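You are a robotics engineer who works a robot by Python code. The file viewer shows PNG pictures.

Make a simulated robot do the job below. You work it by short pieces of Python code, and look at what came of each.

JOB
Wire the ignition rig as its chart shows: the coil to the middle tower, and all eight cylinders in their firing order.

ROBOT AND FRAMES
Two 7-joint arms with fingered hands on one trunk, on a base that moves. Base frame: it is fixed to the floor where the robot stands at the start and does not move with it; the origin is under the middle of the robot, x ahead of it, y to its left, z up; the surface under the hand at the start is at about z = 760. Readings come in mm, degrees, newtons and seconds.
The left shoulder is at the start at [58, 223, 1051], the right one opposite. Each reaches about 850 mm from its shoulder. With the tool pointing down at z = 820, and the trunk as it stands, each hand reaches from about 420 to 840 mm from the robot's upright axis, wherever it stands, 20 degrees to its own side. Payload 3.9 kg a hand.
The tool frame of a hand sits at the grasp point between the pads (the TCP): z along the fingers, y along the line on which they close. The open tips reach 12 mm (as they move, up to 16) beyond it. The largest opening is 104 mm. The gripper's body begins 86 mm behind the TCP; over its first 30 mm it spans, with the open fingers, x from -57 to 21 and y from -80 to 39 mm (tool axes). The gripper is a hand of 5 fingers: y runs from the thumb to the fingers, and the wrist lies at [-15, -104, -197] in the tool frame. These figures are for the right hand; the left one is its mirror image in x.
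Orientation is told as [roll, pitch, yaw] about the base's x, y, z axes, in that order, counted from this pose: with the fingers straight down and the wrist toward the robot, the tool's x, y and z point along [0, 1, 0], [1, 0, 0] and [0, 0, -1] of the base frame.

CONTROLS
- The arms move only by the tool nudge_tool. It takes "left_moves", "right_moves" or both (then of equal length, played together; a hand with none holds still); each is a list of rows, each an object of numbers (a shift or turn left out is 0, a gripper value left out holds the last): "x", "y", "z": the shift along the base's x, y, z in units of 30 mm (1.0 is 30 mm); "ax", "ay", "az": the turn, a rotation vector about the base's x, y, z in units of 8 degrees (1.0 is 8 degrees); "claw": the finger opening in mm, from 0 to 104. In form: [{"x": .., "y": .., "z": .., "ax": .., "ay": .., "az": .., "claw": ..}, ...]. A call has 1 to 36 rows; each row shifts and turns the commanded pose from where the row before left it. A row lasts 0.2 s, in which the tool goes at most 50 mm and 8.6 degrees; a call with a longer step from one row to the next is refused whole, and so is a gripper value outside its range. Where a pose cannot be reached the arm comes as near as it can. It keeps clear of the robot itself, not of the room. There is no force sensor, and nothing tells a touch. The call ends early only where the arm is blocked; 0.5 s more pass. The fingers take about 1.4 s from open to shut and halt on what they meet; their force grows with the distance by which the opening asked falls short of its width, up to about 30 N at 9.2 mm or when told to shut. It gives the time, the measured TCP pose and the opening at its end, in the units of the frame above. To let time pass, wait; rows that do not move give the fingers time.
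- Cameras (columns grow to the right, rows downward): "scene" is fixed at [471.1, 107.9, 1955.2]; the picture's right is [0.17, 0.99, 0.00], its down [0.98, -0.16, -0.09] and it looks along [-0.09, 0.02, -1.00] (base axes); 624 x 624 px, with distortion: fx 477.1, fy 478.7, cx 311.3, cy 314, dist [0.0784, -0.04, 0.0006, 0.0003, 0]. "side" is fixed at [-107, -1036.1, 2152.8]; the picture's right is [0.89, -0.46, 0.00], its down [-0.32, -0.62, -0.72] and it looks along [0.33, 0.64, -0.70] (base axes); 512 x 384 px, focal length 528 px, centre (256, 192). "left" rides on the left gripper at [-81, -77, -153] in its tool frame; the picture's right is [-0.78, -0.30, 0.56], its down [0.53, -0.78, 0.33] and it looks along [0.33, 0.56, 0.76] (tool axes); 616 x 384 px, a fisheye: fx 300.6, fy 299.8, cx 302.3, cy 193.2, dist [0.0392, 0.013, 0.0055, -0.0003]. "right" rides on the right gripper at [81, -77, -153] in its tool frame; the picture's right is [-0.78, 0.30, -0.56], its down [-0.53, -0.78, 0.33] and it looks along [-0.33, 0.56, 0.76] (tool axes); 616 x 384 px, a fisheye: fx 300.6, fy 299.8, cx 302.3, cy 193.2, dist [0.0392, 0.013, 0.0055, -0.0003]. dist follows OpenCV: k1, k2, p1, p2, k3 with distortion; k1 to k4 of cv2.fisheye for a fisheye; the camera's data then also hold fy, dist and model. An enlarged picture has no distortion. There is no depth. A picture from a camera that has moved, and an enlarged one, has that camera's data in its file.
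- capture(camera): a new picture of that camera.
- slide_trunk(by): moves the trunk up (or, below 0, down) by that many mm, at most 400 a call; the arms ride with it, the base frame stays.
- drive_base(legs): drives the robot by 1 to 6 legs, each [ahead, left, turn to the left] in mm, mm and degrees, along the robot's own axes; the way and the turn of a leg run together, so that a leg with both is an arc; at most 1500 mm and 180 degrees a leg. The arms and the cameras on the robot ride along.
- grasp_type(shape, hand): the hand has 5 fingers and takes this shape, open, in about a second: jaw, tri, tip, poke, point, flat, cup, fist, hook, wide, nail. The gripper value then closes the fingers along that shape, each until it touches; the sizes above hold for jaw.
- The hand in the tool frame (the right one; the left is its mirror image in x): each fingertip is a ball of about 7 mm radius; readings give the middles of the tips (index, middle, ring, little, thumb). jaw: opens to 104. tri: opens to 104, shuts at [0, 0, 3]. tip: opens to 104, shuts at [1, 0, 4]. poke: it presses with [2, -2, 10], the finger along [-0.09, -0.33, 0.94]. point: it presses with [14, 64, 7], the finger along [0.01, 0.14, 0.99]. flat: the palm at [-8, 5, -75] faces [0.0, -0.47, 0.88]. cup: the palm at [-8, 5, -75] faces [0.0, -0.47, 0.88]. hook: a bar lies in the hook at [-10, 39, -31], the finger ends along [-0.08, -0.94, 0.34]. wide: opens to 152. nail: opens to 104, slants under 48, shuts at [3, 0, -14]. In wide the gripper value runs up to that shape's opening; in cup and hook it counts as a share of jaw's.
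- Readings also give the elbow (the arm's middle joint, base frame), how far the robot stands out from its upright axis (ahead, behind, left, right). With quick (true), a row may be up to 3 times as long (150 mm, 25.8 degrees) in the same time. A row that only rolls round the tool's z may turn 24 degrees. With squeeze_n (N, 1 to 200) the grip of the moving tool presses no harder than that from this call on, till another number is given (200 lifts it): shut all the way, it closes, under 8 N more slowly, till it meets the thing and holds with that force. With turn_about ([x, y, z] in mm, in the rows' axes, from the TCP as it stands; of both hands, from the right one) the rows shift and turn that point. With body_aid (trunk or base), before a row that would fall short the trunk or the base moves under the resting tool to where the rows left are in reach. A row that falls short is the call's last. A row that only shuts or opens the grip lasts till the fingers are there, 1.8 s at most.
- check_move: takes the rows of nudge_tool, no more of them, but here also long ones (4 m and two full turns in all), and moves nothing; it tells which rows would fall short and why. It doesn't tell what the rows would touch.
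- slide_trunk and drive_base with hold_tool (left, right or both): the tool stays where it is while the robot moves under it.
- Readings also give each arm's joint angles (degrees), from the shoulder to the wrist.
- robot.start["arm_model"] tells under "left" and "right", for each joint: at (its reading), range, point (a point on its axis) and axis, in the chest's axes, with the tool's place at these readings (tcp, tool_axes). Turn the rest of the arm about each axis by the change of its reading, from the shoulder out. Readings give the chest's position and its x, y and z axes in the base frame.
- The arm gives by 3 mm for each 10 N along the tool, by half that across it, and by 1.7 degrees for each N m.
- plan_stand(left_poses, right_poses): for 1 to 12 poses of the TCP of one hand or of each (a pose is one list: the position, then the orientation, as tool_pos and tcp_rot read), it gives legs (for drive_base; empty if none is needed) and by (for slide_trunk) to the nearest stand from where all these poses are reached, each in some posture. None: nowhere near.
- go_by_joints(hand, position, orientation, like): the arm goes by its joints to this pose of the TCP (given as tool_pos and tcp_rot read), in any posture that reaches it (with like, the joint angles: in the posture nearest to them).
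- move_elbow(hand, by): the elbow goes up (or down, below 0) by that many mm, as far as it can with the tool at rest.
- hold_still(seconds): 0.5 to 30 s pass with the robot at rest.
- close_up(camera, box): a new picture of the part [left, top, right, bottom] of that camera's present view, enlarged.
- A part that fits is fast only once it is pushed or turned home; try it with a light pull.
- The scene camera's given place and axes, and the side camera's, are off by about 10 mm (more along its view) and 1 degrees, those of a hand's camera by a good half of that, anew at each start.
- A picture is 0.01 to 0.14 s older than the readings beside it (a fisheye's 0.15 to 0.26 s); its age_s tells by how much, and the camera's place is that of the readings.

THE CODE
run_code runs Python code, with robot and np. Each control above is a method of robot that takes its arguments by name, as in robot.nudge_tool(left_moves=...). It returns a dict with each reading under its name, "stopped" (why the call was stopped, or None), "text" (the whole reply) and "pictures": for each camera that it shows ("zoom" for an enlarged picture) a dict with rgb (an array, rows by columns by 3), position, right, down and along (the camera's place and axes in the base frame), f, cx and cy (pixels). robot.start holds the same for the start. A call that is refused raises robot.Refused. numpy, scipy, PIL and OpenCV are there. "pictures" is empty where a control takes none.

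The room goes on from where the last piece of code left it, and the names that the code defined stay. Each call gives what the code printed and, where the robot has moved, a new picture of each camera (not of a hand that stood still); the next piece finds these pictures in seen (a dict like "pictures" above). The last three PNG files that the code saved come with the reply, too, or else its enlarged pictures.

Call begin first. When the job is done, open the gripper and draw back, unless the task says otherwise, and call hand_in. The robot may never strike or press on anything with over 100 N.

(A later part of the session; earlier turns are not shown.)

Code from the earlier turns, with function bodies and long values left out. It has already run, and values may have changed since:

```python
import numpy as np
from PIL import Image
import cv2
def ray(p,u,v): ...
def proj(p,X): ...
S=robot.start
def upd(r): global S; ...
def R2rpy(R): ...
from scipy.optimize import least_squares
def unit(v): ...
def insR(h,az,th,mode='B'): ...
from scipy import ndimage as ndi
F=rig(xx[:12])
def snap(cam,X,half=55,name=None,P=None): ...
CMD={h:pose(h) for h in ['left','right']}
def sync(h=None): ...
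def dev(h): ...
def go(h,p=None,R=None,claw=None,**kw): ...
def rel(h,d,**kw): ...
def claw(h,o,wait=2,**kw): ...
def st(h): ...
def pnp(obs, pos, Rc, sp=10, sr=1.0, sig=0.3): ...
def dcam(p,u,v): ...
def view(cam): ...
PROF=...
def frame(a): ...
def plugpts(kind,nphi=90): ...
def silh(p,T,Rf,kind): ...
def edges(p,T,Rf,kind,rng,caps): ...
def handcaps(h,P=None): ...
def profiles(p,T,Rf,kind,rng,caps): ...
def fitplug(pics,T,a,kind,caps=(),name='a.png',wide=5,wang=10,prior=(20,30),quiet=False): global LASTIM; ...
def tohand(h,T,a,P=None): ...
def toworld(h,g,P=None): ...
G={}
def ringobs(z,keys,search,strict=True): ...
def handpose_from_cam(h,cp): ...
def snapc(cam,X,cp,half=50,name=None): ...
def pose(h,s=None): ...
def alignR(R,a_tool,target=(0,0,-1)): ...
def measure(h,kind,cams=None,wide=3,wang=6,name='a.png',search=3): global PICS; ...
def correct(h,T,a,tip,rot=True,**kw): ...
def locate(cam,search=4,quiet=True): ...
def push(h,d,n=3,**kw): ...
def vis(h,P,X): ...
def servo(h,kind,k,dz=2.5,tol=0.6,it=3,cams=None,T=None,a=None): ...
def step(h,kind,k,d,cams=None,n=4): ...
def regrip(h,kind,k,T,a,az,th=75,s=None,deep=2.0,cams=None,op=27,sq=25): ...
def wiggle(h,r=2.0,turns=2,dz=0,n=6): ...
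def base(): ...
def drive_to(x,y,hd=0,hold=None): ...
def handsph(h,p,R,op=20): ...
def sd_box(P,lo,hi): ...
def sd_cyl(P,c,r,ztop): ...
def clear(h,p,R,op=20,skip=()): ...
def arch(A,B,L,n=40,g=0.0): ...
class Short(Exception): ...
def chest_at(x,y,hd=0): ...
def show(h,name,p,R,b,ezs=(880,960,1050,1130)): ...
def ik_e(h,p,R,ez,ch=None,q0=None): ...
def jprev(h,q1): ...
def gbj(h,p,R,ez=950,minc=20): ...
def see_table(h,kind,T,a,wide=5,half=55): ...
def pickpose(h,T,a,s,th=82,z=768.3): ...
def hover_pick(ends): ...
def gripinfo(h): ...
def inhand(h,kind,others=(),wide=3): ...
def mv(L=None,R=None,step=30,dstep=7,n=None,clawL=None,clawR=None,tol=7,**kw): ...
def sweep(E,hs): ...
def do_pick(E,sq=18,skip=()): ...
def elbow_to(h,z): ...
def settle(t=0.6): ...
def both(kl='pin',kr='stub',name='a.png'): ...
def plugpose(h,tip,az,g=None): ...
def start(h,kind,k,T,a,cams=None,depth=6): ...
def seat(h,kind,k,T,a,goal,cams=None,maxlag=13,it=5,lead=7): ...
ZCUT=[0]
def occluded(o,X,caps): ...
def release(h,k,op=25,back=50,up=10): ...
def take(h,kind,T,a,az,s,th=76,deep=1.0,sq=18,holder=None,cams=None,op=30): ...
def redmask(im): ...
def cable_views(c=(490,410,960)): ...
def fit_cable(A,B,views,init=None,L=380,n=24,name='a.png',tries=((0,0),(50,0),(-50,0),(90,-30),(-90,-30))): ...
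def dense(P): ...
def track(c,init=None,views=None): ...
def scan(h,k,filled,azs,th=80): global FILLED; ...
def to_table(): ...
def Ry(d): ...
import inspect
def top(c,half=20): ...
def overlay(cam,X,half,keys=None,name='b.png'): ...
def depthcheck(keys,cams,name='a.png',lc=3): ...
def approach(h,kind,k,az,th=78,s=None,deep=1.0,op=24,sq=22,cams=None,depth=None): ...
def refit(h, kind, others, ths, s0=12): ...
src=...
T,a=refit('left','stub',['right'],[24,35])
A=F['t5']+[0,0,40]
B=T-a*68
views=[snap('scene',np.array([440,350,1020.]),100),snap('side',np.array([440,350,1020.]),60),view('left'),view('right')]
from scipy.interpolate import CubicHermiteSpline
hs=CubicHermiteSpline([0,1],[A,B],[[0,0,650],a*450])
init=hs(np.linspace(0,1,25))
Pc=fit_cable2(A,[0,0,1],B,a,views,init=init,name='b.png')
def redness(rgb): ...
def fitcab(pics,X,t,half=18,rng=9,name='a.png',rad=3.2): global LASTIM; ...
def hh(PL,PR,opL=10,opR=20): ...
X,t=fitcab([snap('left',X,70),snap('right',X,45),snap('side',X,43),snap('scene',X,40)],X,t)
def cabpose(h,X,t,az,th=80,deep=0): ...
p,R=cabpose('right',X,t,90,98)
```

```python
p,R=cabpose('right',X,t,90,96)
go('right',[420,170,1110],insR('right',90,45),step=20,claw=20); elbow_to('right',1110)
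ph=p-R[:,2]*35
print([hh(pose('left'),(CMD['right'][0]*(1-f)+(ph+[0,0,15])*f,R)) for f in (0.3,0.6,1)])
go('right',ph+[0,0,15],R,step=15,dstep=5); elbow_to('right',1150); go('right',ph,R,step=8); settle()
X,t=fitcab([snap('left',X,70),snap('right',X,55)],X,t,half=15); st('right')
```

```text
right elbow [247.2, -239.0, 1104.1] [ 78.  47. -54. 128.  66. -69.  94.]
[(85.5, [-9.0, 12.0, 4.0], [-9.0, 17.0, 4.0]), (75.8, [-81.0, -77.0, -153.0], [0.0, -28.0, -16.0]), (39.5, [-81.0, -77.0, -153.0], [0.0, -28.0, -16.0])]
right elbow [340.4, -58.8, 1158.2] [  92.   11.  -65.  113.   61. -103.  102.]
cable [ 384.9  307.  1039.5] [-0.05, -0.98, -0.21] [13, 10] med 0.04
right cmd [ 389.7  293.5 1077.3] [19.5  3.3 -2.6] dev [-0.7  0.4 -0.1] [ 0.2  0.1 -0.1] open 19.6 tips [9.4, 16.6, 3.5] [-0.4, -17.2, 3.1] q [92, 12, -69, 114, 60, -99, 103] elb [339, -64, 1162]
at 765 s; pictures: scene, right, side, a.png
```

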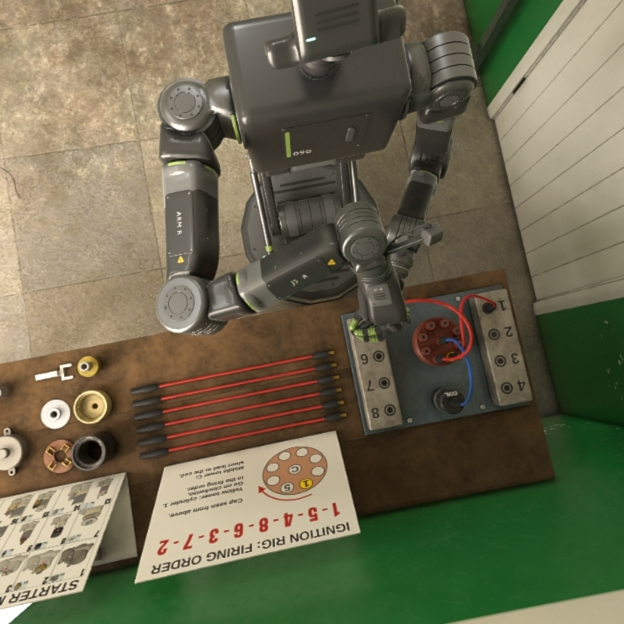

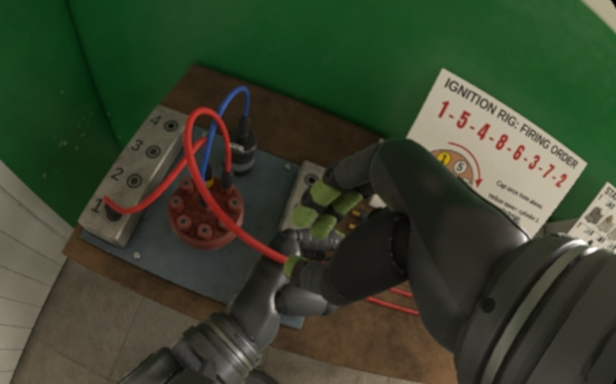

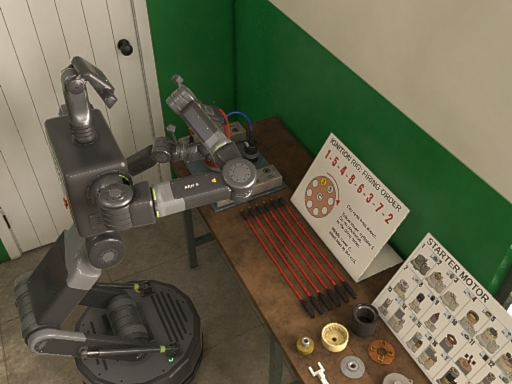

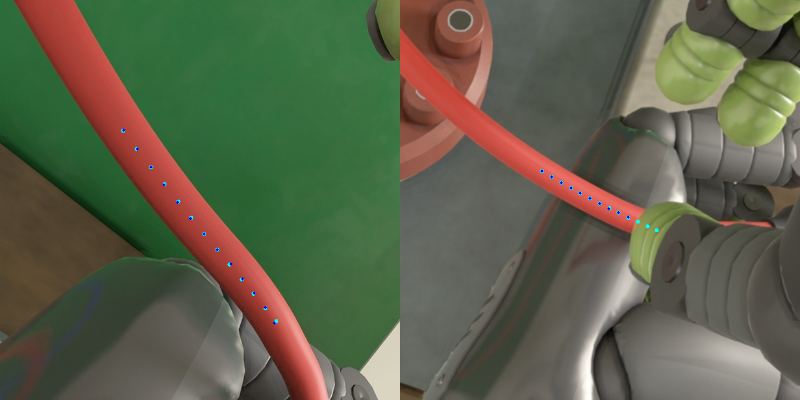

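```python
X=X-t*5; p,R=cabpose('right',X,t,90,92,deep=0.3); print(hh(pose('left'),(p,R)))
go('right',p-dev('right')[0]*0.5,R,step=6,dstep=2); settle()
pics=[snap('left',X,70),snap('right',X,55)]
X,t=fitcab(pics,X,t,half=24,name=None); G['right']=tohand('right',X,t); print(gripinfo('right')); st('right')
im=np.clip(255*(np.asarray(pics[0]['rgb'])/255.)**0.7,0,255).astype(np.uint8).copy(); P=pose('right')
for q in np.array(S['right_fingertips'],float)[[0,1,4]]:
    u=proj(pics[0],P[0]+P[1]@q)[0]; cv2.circle(im,(int(u[0]),int(u[1])),4,(0,0,255),-1)
Image.fromarray(np.hstack([LASTIM,cv2.resize(im,(400,400))])).save('a.png')
```

```text
(8.8, [-8.0, 20.0, -88.0], [-9.0, 17.0, 4.0])
cable [ 387.9  312.2 1038.2] [-0.08, -0.97, -0.21] [5, 12] med 0.03
s=-1.4 out=1.0 side=1.4 theta=91
right cmd [ 386.5  311.  1043.3] [13.9  2.9 -2.3] dev [ 1.1 -1.1 -0.9] [-0.1  0.3  0.3] open 19.6 tips [9.4, 16.6, 3.5] [-0.4, -17.2, 3.1] q [95, 8, -77, 111, 60, -98, 104] elb [343, -41, 1172]
at 767 s; pictures: scene, right, side, a.png
```

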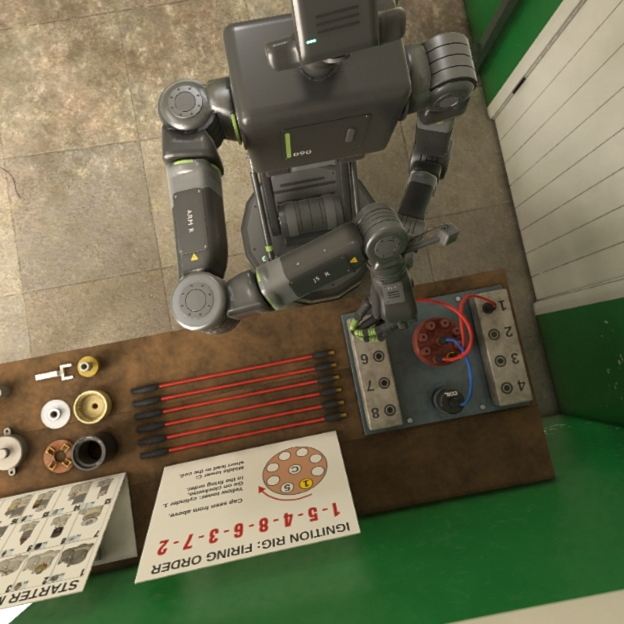

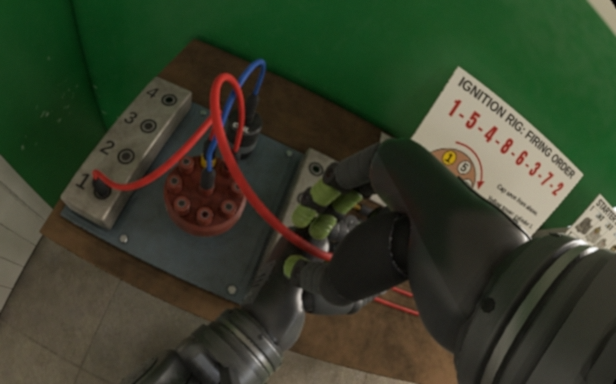

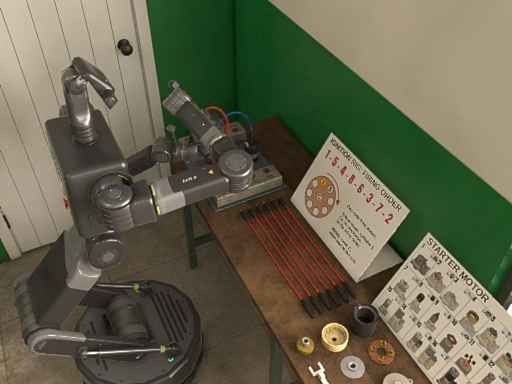

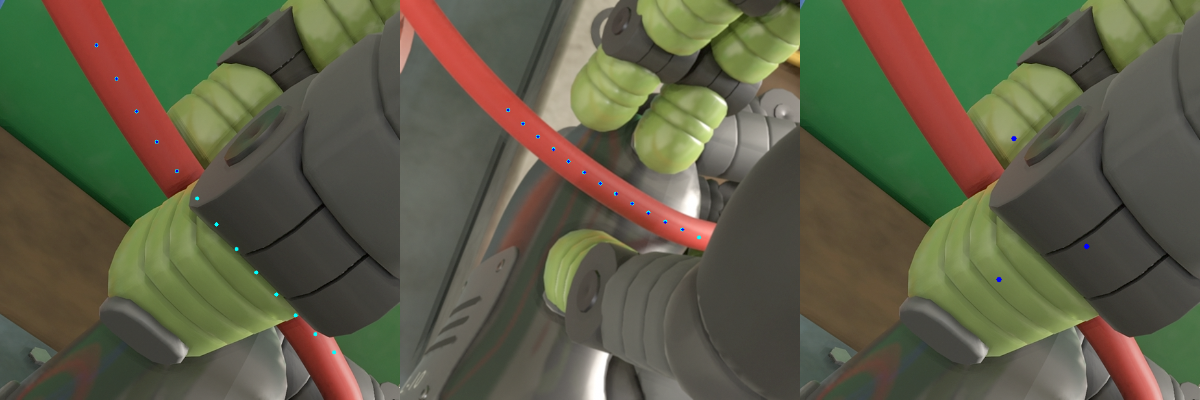

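```python
rel('right',CMD['right'][1][:,2]*1.8,n=2); settle(0.5)
claw('right',9,wait=1,squeeze_n=5); claw('right',0,squeeze_n=6,wait=2); claw('right',0,squeeze_n=15,wait=2); settle()
pics=[snap('left',X,70),snap('right',X,55)]
X,t=fitcab(pics,X,t,half=24); G['right']=tohand('right',X,t); print(gripinfo('right')); st('right'); print(S['right_fingertips'])
```

```text
right opening 8.7 [8.2, 11.3, 3.9] [-0.7, -10.5, 2.7]
right opening 0.0 [10.2, 3.8, 5.4] [0.9, -11.6, 3.4]
right opening 0.0 [9.0, 3.0, 3.6] [0.3, -11.1, 3.9]
cable [ 383.9  313.3 1036.9] [0.36, -0.87, -0.33] [8, 5] med 0.07
s=-2.8 out=0.9 side=-0.7 theta=84
right cmd [ 386.5  311.4 1041.5] [13.9  2.9 -2.3] dev [ 0.3 -1.4 -1.2] [-0.1  0.3  0.3] open 0.0 tips [9.0, 3.0, 3.6] [0.3, -11.1, 3.9] q [95, 8, -77, 111, 60, -98, 105] elb [342, -42, 1170]
[[9.0, 3.0, 3.6], [-6.1, 5.3, 5.7], [-25.5, -5.3, -66.0], [-37.0, -5.0, -71.1], [0.3, -11.1, 3.9]]
at 772 s; pictures: scene, right, side, a.png
```

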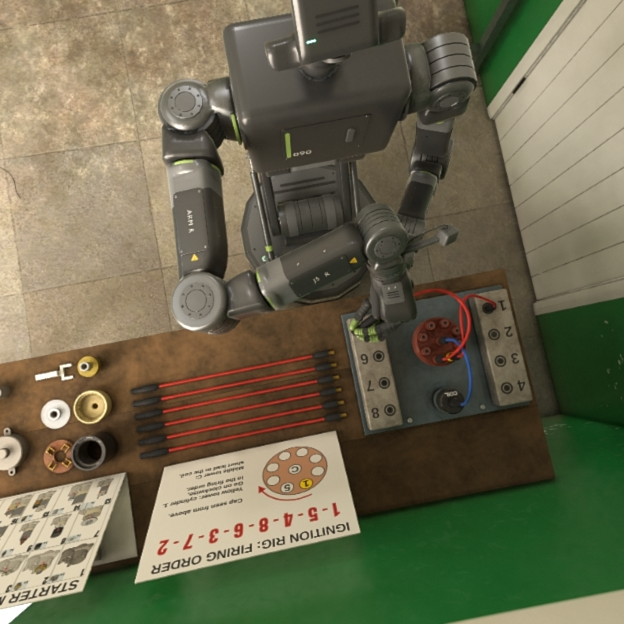

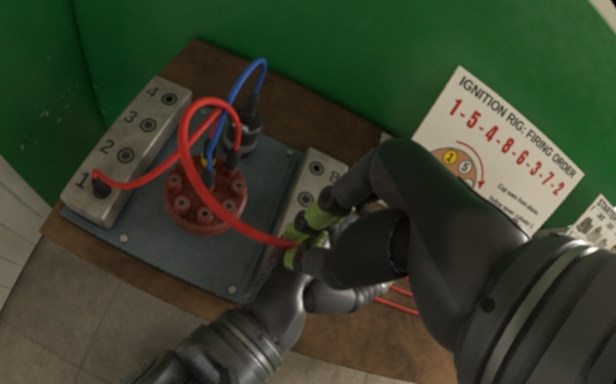

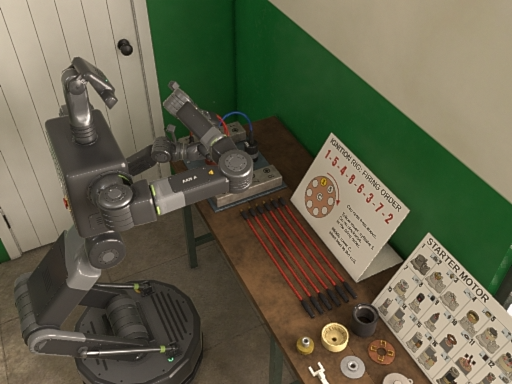

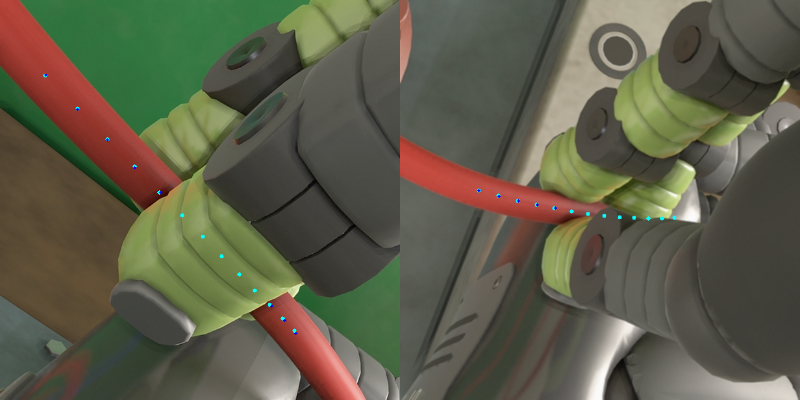

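```python
upd(robot.nudge_tool(left_moves=[{'claw':12.},{'claw':17.},{'claw':23.},{'claw':30.},{'x':0.}])); settle()
pl=CMD['left'][0]+[-10,10,-55]; print(clear('left',pl,CMD['left'][1],op=30))
mv(L=(pl,None),R=(CMD['right'][0]+[0,-10,25],None),step=6); settle(1)
st('left'); st('right'); print(S['right_fingertips'])
Image.fromarray(np.asarray(snap('side',np.array([420,250,1000.]),43)['rgb'])).save('a.png')
```

```text
[('t8', 72.8), ('cap', 73.8), ('headR', 74.4), ('t6', 74.5)]
left cmd [415. 225. 935.] [-84.   0.  25.] dev [-0.5 -0.1  1.4] [ 0.2  0.3 -0. ] open 29.5 tips [-8.6, 22.5, 3.9] [1.0, -23.3, 3.0] q [-4, 14, -26, 127, 2, -29, 94] elb [-9, 506, 836]
right cmd [ 386.5  301.4 1066.5] [13.9  2.9 -2.3] dev [ 0.3 -0.  -0.4] [-0.2  0.3  0.2] open 0.0 tips [9.0, 3.0, 3.6] [0.3, -11.1, 3.9] q [100, 10, -78, 111, 66, -96, 105] elb [340, -53, 1203]
[[9.0, 3.0, 3.6], [-5.7, 3.9, 6.6], [-25.5, -5.3, -66.0], [-37.0, -5.0, -71.1], [0.3, -11.1, 3.9]]
at 779 s; pictures: scene, right, left, side, a.png
```

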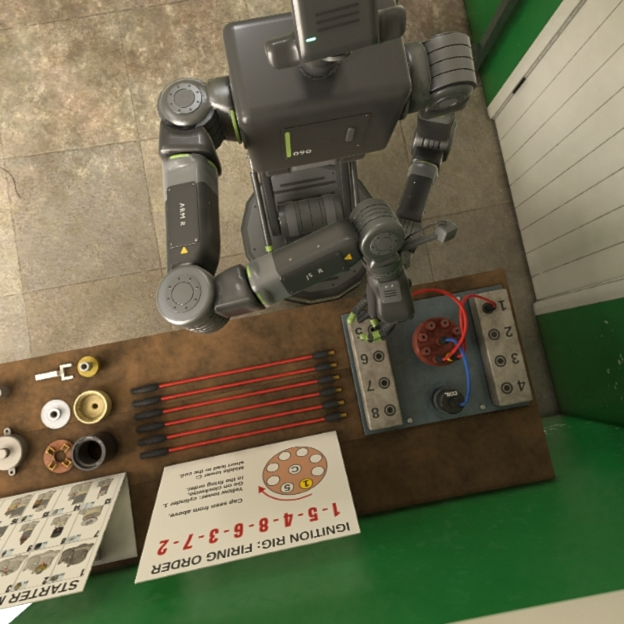

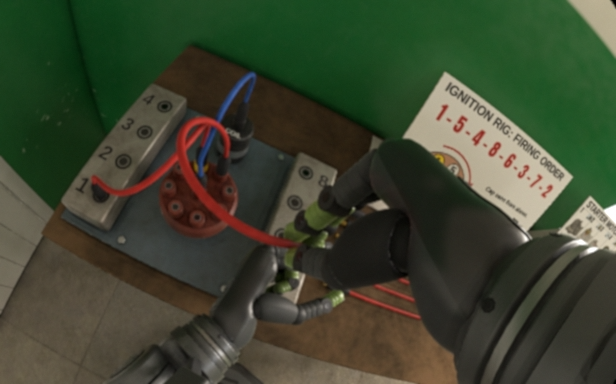

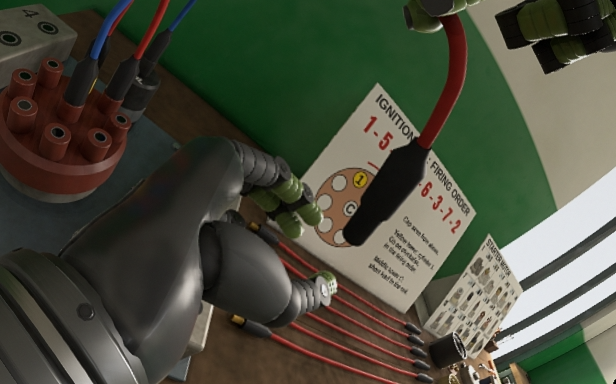

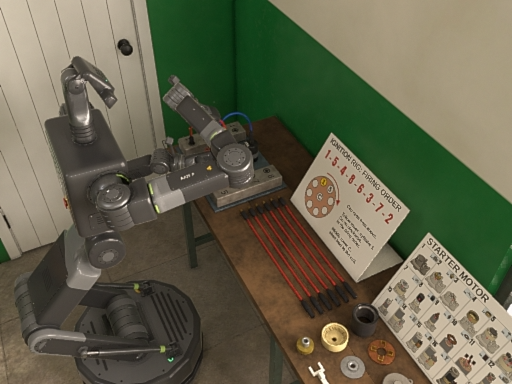

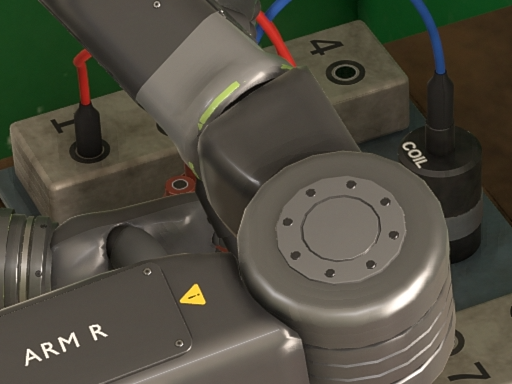

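```python
go('right',[395,255,1085],insR('right',90,38),step=8,dstep=3); settle(3)
pl_=view('left'); Image.fromarray(pl_['rgb']).save('b.png'); st('right'); print(S['right_fingertips'])
Image.fromarray(np.asarray(snap('side',np.array([420,230,1000.]),43)['rgb'])).save('a.png')
```

```text
right cmd [ 395.  255. 1085.] [38.  0. -0.] dev [-1.3 -0.9 -1.2] [ 0.1 -0.   0. ] open 0.0 tips [9.0, 3.0, 3.6] [0.3, -11.1, 3.9] q [88, 31, -69, 128, 56, -78, 108] elb [306, -168, 1137]
[[9.0, 3.0, 3.6], [-6.0, 4.7, 5.9], [-25.5, -5.3, -66.0], [-37.0, -5.0, -71.1], [0.3, -11.1, 3.9]]
at 785 s; pictures: scene, right, side, b.png, a.png
```

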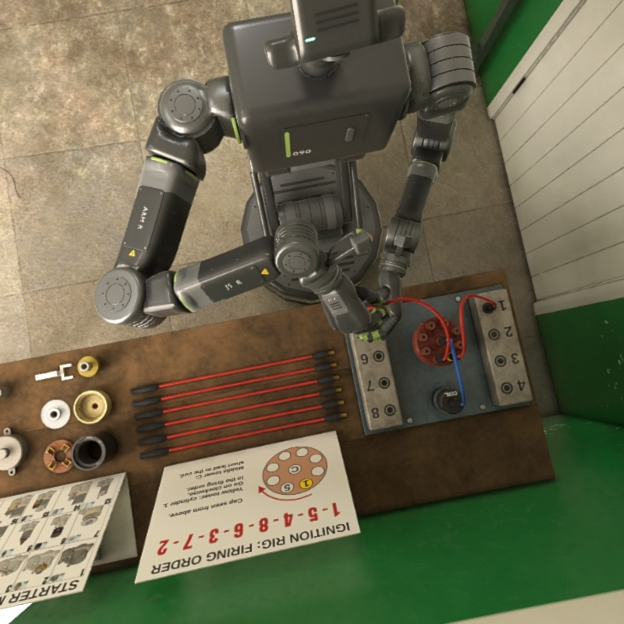

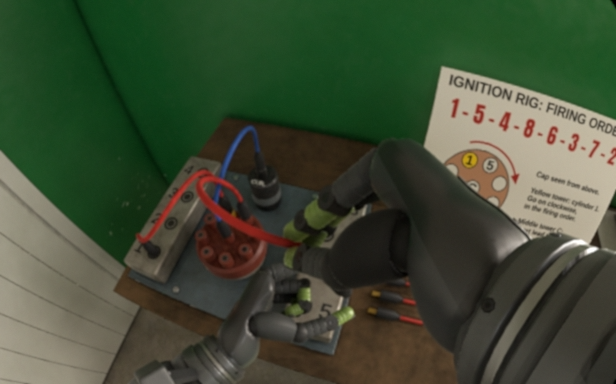

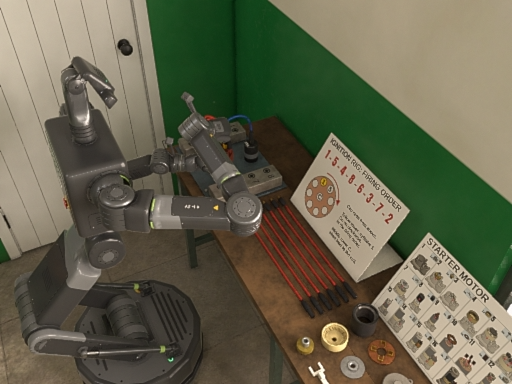

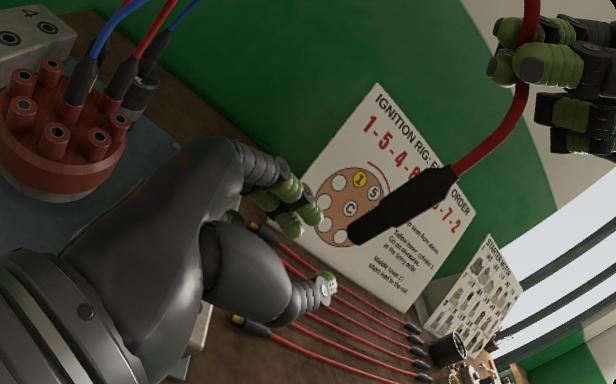

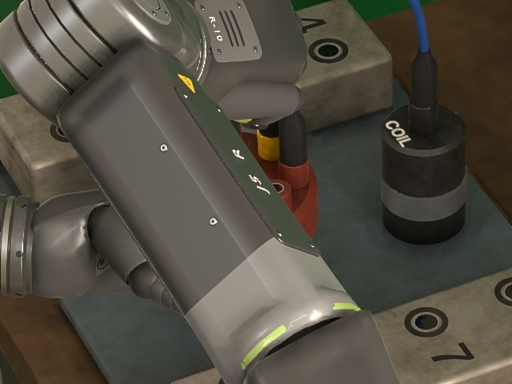

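```python
def seed(p,uvT,uvB,kind,dist):
    # tip pixel, boot-end pixel; equal-ish depth guess
    o,d1=ray(p,*uvT); _,d2=ray(p,*uvB); Lb=PROF[kind]['L']+39
    best=min(((abs(np.linalg.norm(d1*r1-d2*r2)-Lb)*3+abs((r1+r2)/2-dist)*0.2+np.linalg.norm((d1*r1-d2*r2)[:2])*0.3,r1,r2) for r1 in np.arange(80,330,2.) for r2 in np.arange(80,330,2.)))
    T=o+d1*best[1]; return T,unit(T-(o+d2*best[2]))
T,a=seed(pl_,(353,238),(455,172),'stub',175); print(T,a)
p1=snap('left',T-a*35,85)
T,a=fitplug([p1],T,a,'stub',caps=handcaps('left'),wide=5,wang=8,name=None)
go('left',[405,262,975],insR('left',-75,80),step=8); settle(1)
p2=snap('left',T-a*35,85)
T,a=fitplug([p1,p2],T,a,'stub',wide=5,wang=6,name='a.png')
```

```text
[407.  218.7 966.4] [ 0.  0. -1.]
tip [405.7 221.1 965.1] axis [0.159, -0.105, -0.982] n [(125, 152)] med 0.04 inl 0.98
tip [408.4 218.8 967. ] axis [0.209, -0.147, -0.967] n [(139, 149), (156, 157)] med 0.11 inl 0.79
at 788 s; pictures: scene, left, side, a.png
```

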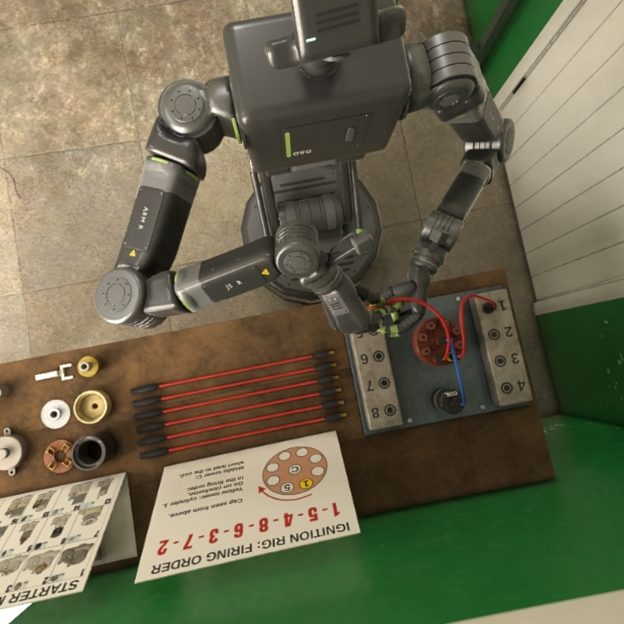

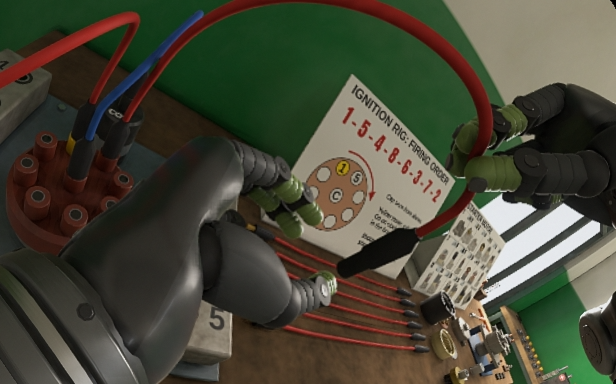

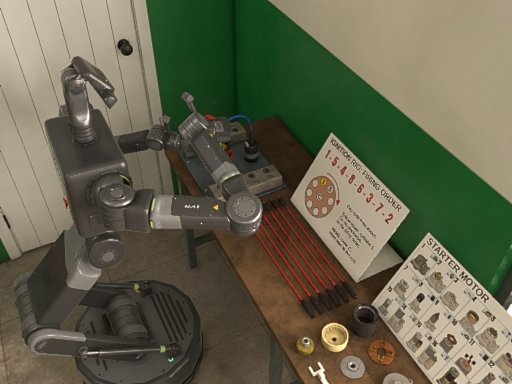

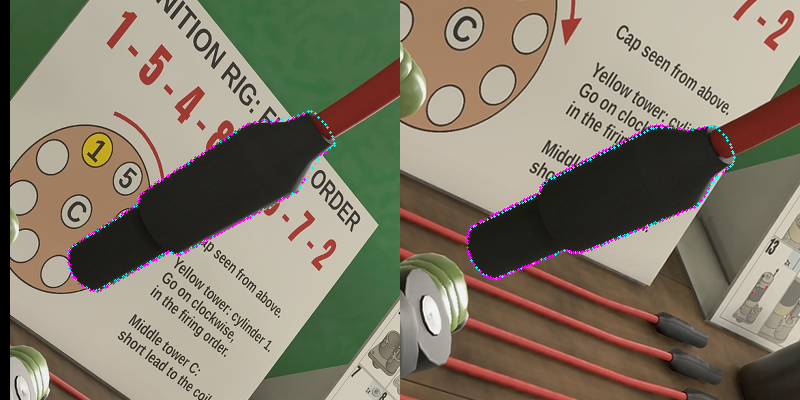

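```python
def tgt(h,T,a,az,s,th,deep):
    R=alignR(np.eye(3),np.array([0,0,-1.]),a)@insR(h,az,th); return T-a*s-R@np.array([0,-1,3.6-deep]),R
def softclose(h,sq=22,pre=19):
    upd(robot.nudge_tool(**{h+'_moves':[{'claw':pre+4.},{'x':0.},{'claw':float(pre)},{'x':0.},{'x':0.}]},squeeze_n=5))
    claw(h,0,squeeze_n=5,wait=2)
    if S[h+'_opening']<6: raise Short('missed')
    claw(h,0,squeeze_n=12,wait=1); claw(h,0,squeeze_n=sq,wait=1); settle(0.5)
T=np.array([407.3,219.7,966.2]); a=unit([0.19,-0.13,-0.97])
p,R=tgt('left',T,a,-68,44,72,0.8); print(p,R2rpy(R),hh((p,R),pose('right'),30,0),clear('left',p,R,op=30))
d=-unit([R[0,2],R[1,2],0])
go('left',p+d*35,R,step=8); settle(); p3=snap('left',T-a*35,80)
T1,a1=fitplug([p3],T,a,'stub',caps=handcaps('left'),wide=4,wang=5,name=None); i1=LASTIM
T2,a2=fitplug([p1,p2,p3],T,a,'stub',caps=[],wide=4,wang=5,name=None)
T=(T1+T2)/2; a=unit(a1+a2); p,R=tgt('left',T,a,-68,44,72,0.8)
go('left',p-0.7*dev('left')[0],R,step=6); settle(1); p4=snap('left',T-a*35,70)
T,a=fitplug([p4],T,a,'stub',caps=handcaps('left'),wide=4,wang=5,name=None); G['left']=tohand('left',T,a); print(gripinfo('left'))
Image.fromarray(np.hstack([i1,LASTIM])).save('a.png')
```

```text
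[ 398.7  228.4 1009.5] [-83.2  -7.3  22.7] (39.9, [-9.0, 35.0, -22.0], [-9.0, 7.0, 4.0]) [('cab1', 94.5), ('cabb', 119.2), ('t6', 122.6), ('t8', 123.8)]
tip [408.6 219.2 967. ] axis [0.253, -0.186, -0.95] n [(95, 103)] med 0.05 inl 0.97
tip [408.5 218.9 967. ] axis [0.21, -0.147, -0.967] n [(135, 149), (157, 158), (91, 149)] med 0.16 inl 0.7
tip [408.4 218.8 968. ] axis [0.246, -0.177, -0.953] n [(95, 107)] med 0.09 inl 0.97
s=44.6 out=-0.2 side=0.4 theta=71
at 793 s; pictures: scene, left, side, a.png
```

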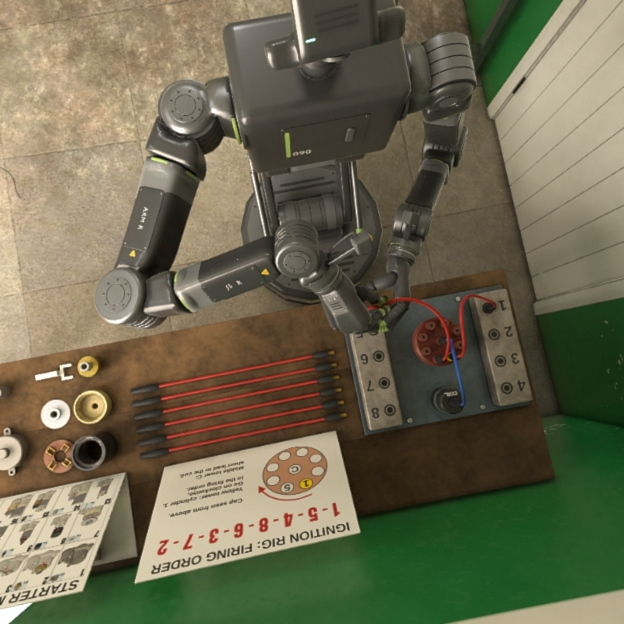

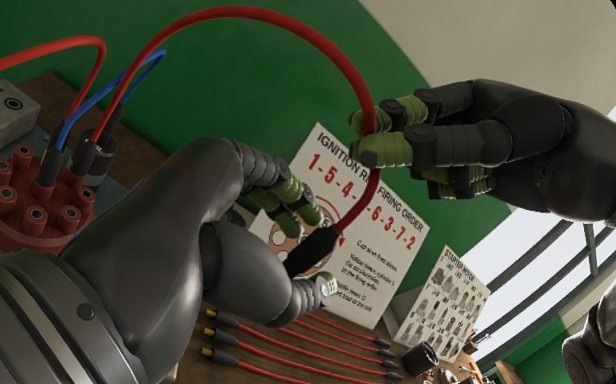

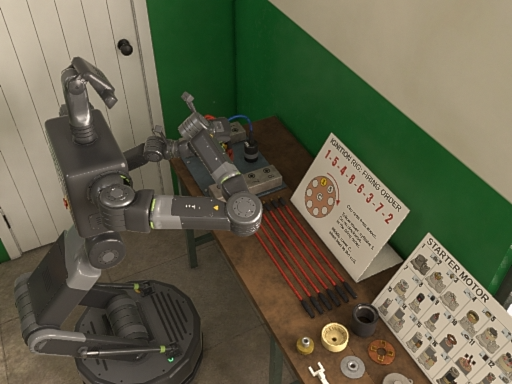

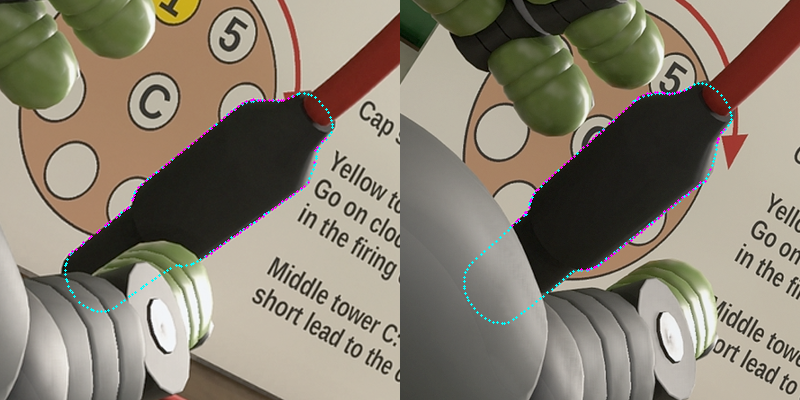

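```python
softclose('left',22); inhand('left','stub',[],wide=3); i1=LASTIM
if S['left_opening']>8:
    claw('right',22,wait=1); z=CMD['right'][1][:,2]; rel('right',-z*50+[0,-10,0],step=8)
    go('right',[440,120,1030],insR('right',90,62),step=18,dstep=5); elbow_to('right',960); settle()
    inhand('left','stub',['right'],wide=3); Image.fromarray(LASTIM).save('a.png'); st('right'); st('left')
```

```text
left opening 14.3 [-8.8, 13.9, 4.4] [-0.2, -13.8, 2.4]
left opening 13.7 [-8.7, 14.5, 3.9] [-0.2, -12.6, 2.2]
left opening 11.6 [-9.8, 12.7, 3.9] [0.2, -12.4, 1.9]
  in hand left [40.8 -0.1 21.2] [0.929, 0.021, 0.369] s=44.4 out=1.3 side=0.0 theta=68
right opening 23.7 [8.9, 17.9, 3.1] [0.4, -19.8, 3.8]
right elbow [141.4, -245.9, 964.1] [ 32.  46. -23. 125.  65. -52.  71.]
  in hand left [41.7  2.7 24.6] [0.921, 0.045, 0.386] s=46.7 out=3.2 side=1.6 theta=67
right cmd [ 440.  120. 1030.] [62.  0.  0.] dev [-1.1 -0.3 -1.6] [-0.1 -0.2 -0.3] open 23.7 tips [8.9, 17.9, 3.1] [0.4, -19.8, 3.8] q [32, 46, -23, 125, 65, -52, 71] elb [141, -245, 964]
left cmd [ 397.9  229.6 1009.4] [-86.1  -8.8  23.1] dev [-1.8 -0.8 -0.5] [ 0.2  0.3 -0. ] open 11.6 tips [-9.4, 13.6, 4.0] [0.5, -11.7, 2.6] q [0, 18, -26, 136, 3, -33, 93] elb [14, 525, 844]
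at 806 s; pictures: scene, right, left, side, a.png
```

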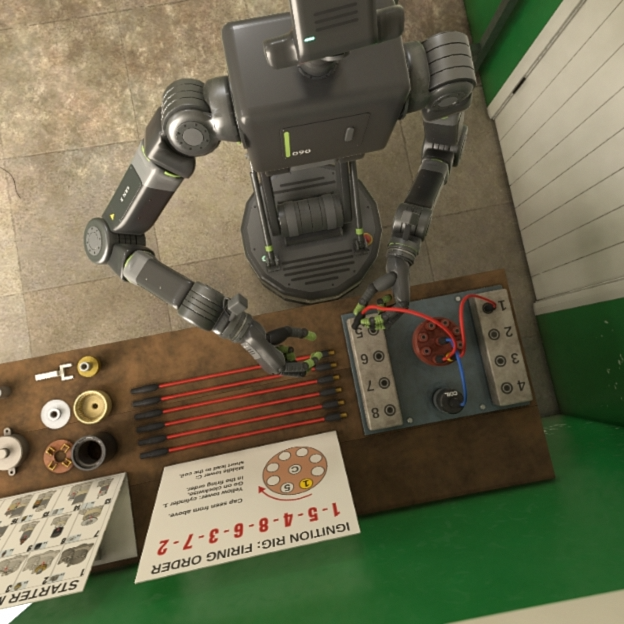

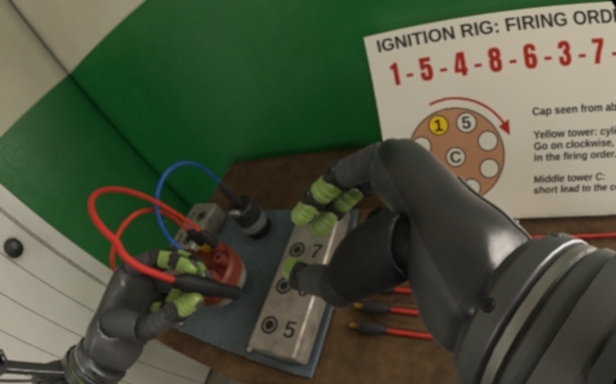

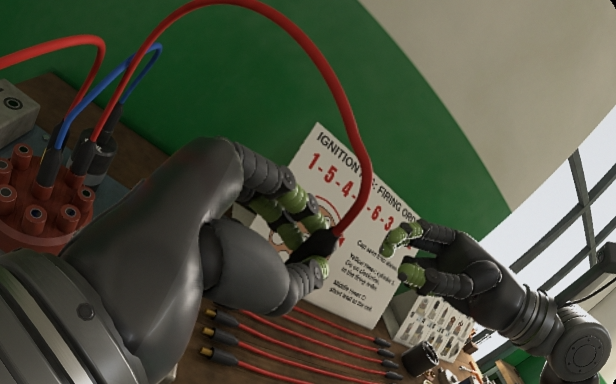

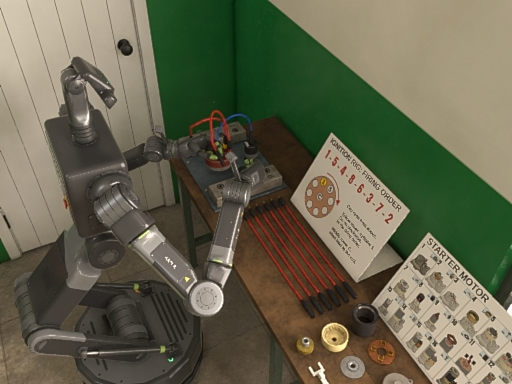

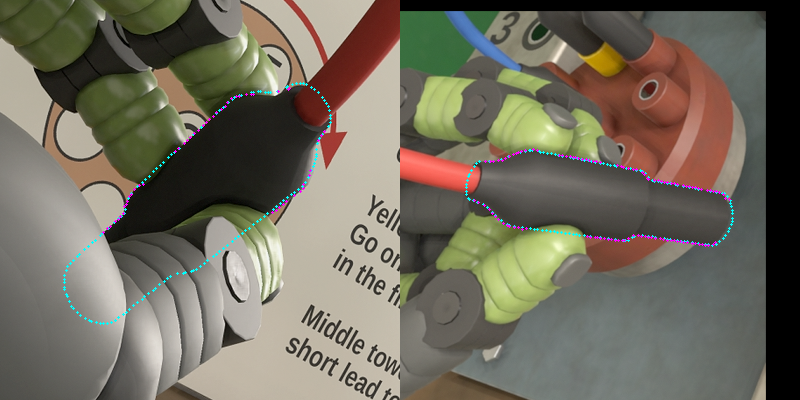

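```python
for P in [([480,200,900],insR('right',90,65)),([500,210,900],insR('right',95,60)),([490,190,880],insR('right',90,70))]:
    P=(np.array(P[0],float),P[1]); print([vis('right',P,F['w5']+[0,0,z]) for z in (0,60)],clear('right',*P,op=24))
PO=(np.array([490,190,890.]),insR('right',90,66))
p,R=plugpose('left',F['w5']+[0,0,20],-58); print(clear('left',p,R,op=12),hh((p,R),PO))
mv(L=(p,R),R=PO,step=12,dstep=4); settle()
ZCUT[0]=F['w5'][2]+0.5; CW=['left','right','side']
T,a=measure('left','stub',CW,wide=4,wang=6); st('left')
```

```text
[(array([260.7, 341. ]), 43, 296), (array([218.8, 318.6]), 65, 252)] [('headR', 72.6), ('table', 115.8), ('cap', 153.5), ('t4', 154.6)]
[(array([248.2, 352. ]), 32, 293), (array([207.6, 332.4]), 52, 246)] [('headR', 69.5), ('table', 121.7), ('t4', 144.7), ('cap', 145.0)]
[(array([245.4, 345.8]), 38, 288), (array([195.7, 321.5]), 63, 250)] [('headR', 59.0), ('table', 89.9), ('cap', 158.6), ('t4', 162.7)]
[('t6', 43.5), ('t8', 44.6), ('cap', 44.8), ('headR', 50.4)] (80.9, [-9.0, 12.0, 4.0], [0.0, -17.0, 3.0])
tip [420.8 269.9 836.5] axis [0.05, -0.028, -0.998] n [(62, 68), (124, 134), (154, 165)] med 0.09 inl 0.87
  in hand [40.   3.1 26.4] [0.899, 0.073, 0.431] hand-cmd [-0.4 -1.8  0.2]
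left cmd [415.6 278.7 883.4] [-67.3   2.6  32. ] dev [-1.  -2.   2.3] [-0.1  0.1  0.1] open 11.0 tips [-6.8, 12.6, 4.4] [-0.5, -10.9, 2.0] q [-6, 18, -22, 130, -2, -46, 93] elb [-17, 528, 844]
at 813 s; pictures: scene, right, left, side, a.png
```

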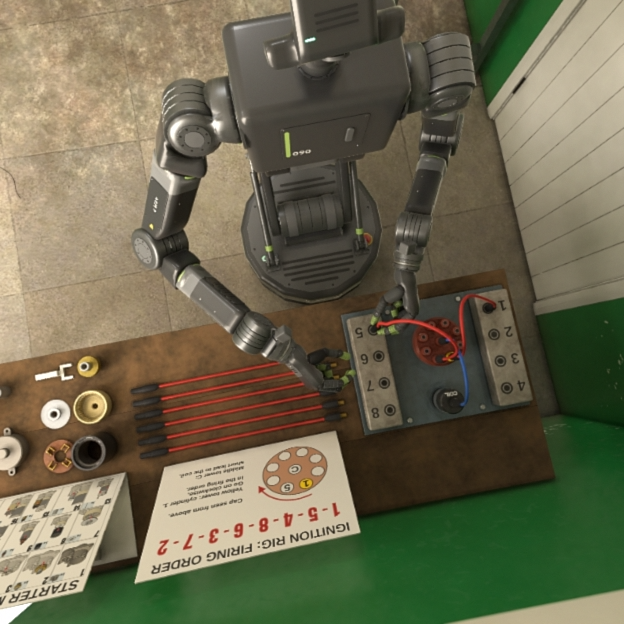

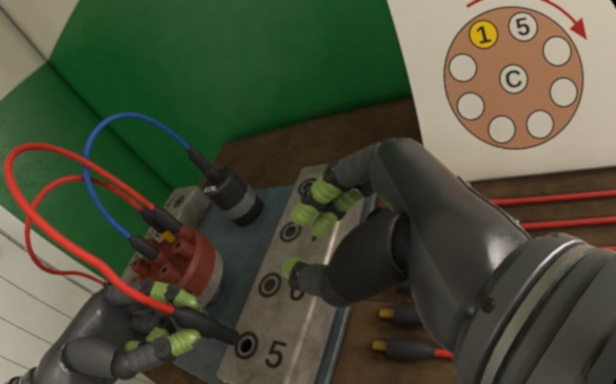

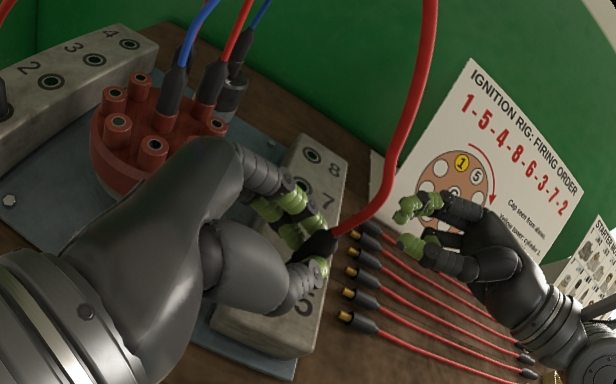

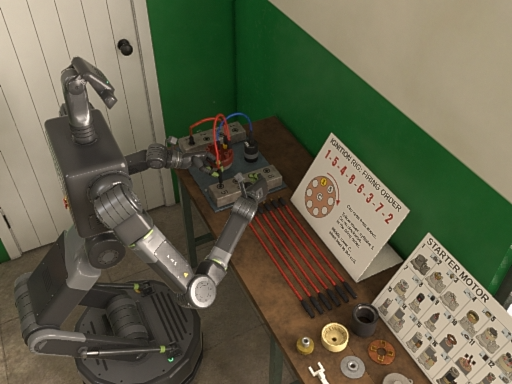

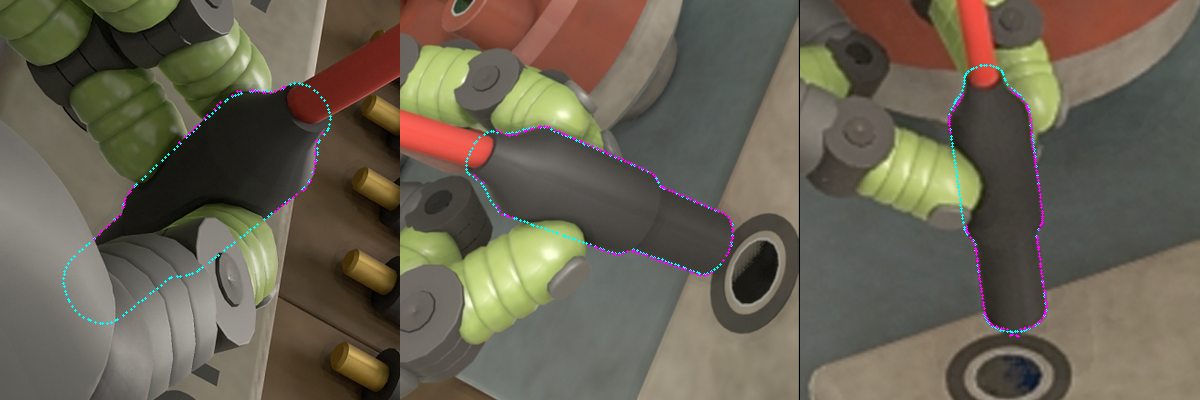

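```python
T,a=start('left','stub','w5',T,a,cams=CW,depth=7)
T,a=step('left','stub','w5',6,CW,n=5); print(gripinfo('left')); Image.fromarray(LASTIM).save('a.png')
```

```text
==> err [1.2, -3.52, 21.11] tilt 3.3
tip [419.7 270.9 819.2] axis [-0.024, -0.073, -0.997] n [(55, 70), (134, 135), (122, 130)] med 0.11 inl 0.87
  in hand [37.7  0.3 28.8] [0.879, 0.011, 0.477] hand-cmd [ 0.4 -0.3 -0.2]
==> err [0.11, -2.51, 3.86] tilt 4.4
tip [421.5 272.9 819.4] axis [0.038, -0.006, -0.999] n [(65, 75), (129, 132), (153, 163)] med 0.1 inl 0.87
  in hand [36.6  1.6 29.9] [0.866, 0.045, 0.498] hand-cmd [ 0.4 -0.1  0.4]
==> err [1.88, -0.51, 4.03] tilt 2.2
tip [420.5 273.8 818.4] axis [0.004, 0.01, -1.0] n [(60, 76), (129, 130), (153, 163)] med 0.1 inl 0.89
  in hand [36.7  1.9 29.8] [0.868, 0.052, 0.493] hand-cmd [0.4 0.2 0.5]
==> err [0.86, 0.43, 3.04] tilt 0.6
tip [420.1 273.5 807.4] axis [0.002, 0.015, -1.0] n [(56, 75), (99, 101), (106, 117)] med 0.13 inl 0.86
  in hand [36.9  1.9 29.8] [0.871, 0.053, 0.489] hand-cmd [ 0.6  0.  -0.3]
>>> err [ 0.5  0.1 -7.9] lag [ 0.1 -2.   0. ] open 10.7
tip [419.9 273.5 804.6] axis [-0.005, -0.003, -1.0] n [(63, 74), (93, 95), (103, 113)] med 0.13 inl 0.85
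  in hand [36.5  1.1 30.3] [0.867, 0.035, 0.497] hand-cmd [0.4 0.9 2.6]
>>> err [  0.3   0.1 -10.8] lag [-0.5  0.6  1.7] open 10.7
s=44.9 out=5.0 side=0.6 theta=60
at 828 s; pictures: scene, left, side, a.png
```

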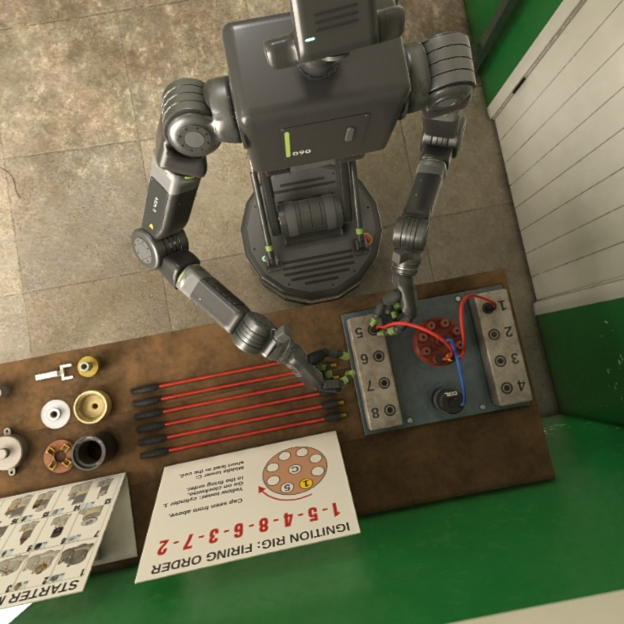

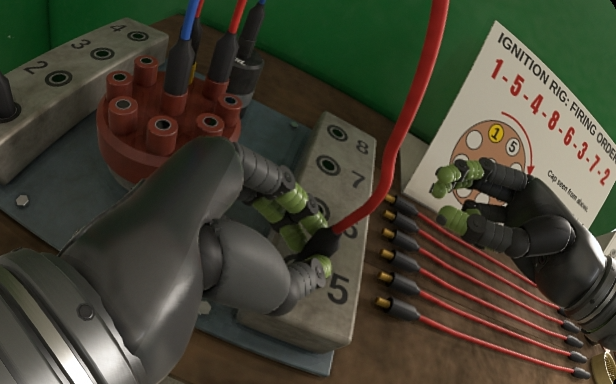

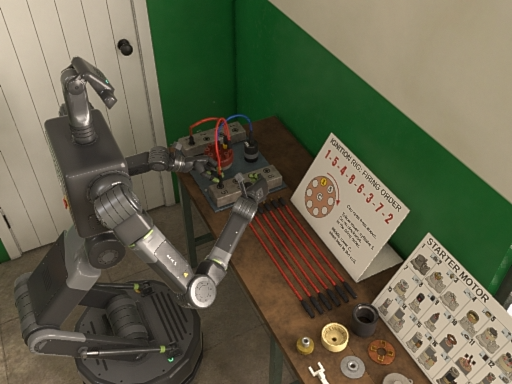

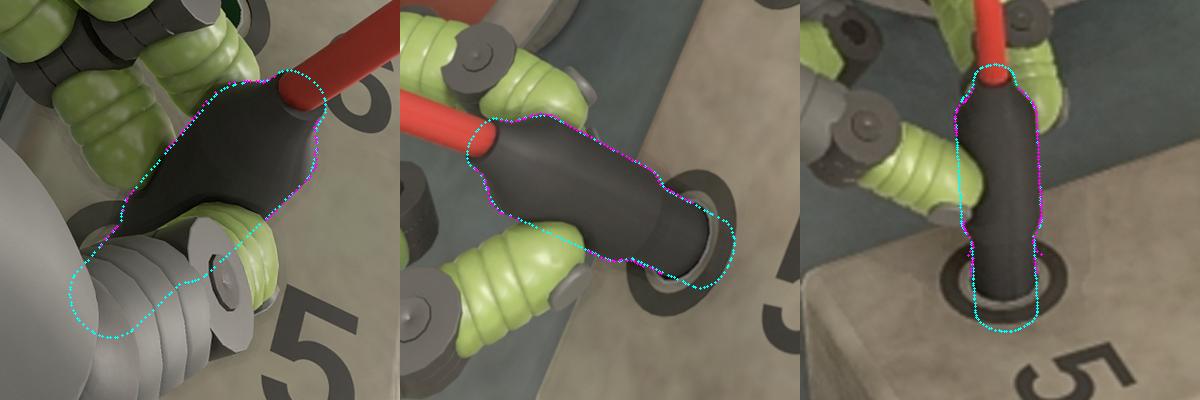

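```python
T,a=step('left','stub','w5',3,CW,n=3)
T,a=regrip('left','stub','w5',T,a,-58,th=70,s=46,deep=2.0,cams=CW,op=26,sq=25); print(gripinfo('left'))
T,a=seat('left','stub','w5',T,a,27.8,cams=CW,it=6)
```

```text
tip [419.8 273.7 803.4] axis [0.001, 0.0, -1.0] n [(57, 72), (88, 93), (102, 109)] med 0.12 inl 0.83
  in hand [36.3  1.3 30.1] [0.868, 0.039, 0.494] hand-cmd [0.1 1.  4.3]
>>> err [  0.1   0.3 -11.9] lag [-1.6  0.7  4.1] open 10.5
left opening 25.7 [-9.1, 20.4, 4.0] [0.2, -22.2, 2.9]
left opening 9.8 [-10.8, 11.5, 3.1] [0.6, -13.6, 2.8]
tip [420.  273.8 802.3] axis [0.019, 0.043, -0.999] n [(65, 74), (70, 72), (86, 93)] med 0.14 inl 0.89
  in hand [44.8  1.1 17.3] [0.946, 0.041, 0.321] hand-cmd [-0.5 -0.1  0.3]
>>> err [  0.3   0.4 -13.1] lag [-1.8 -1.6  0.6]
s=46.8 out=-1.5 side=0.2 theta=71
tip [419.7 273.7 796.3] axis [-0.025, 0.008, -1.0] n [(67, 71), (69, 74), (79, 88)] med 0.1 inl 0.86
  in hand [44.  -2.6 16.4] [0.95, -0.022, 0.312] hand-cmd [ 1.2 -0.2  7.4]
>>> depth 19.0 xy [0.1 0.3] lag [0.5 0.5 6.8] open 8.8 s=45.8 out=-1.6 side=-0.6 theta=72
tip [420.2 273.4 788.2] axis [0.026, 0.007, -1.0] n [(66, 68), (58, 61), (65, 73)] med 0.11 inl 0.84
  in hand [42.6 -0.2 17.5] [0.941, 0.02, 0.337] hand-cmd [-0.1 -0.8  9.8]
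>>> depth 27.2 xy [0.6 0. ] lag [-0.6 -1.4 10.6] open 8.9 s=44.8 out=-1.3 side=-0.1 theta=70
tip [420.  273.6 786.1] axis [0.001, 0.002, -1.0] n [(57, 59), (61, 61), (64, 69)] med 0.08 inl 0.81
  in hand [44.2 -1.7 17. ] [0.946, -0.005, 0.324] hand-cmd [ 0.1 -0.9 10.5]
>>> depth 29.3 xy [0.3 0.2] lag [-1.  -1.5 11. ] open 8.9 s=46.1 out=-1.6 side=-0.4 theta=71
tip [419.9 273.6 786. ] axis [0.003, 0.003, -1.0] n [(56, 60), (62, 62), (65, 70)] med 0.09 inl 0.84
  in hand [45.5 -1.1 17.9] [0.941, 0.006, 0.339] hand-cmd [ 0.  -1.3  2. ]
>>> rest depth 29.3 xy [0.3 0.2] s=47.7 out=-2.0 side=-0.3 theta=70
at 850 s; pictures: scene, left, side, b.png
```

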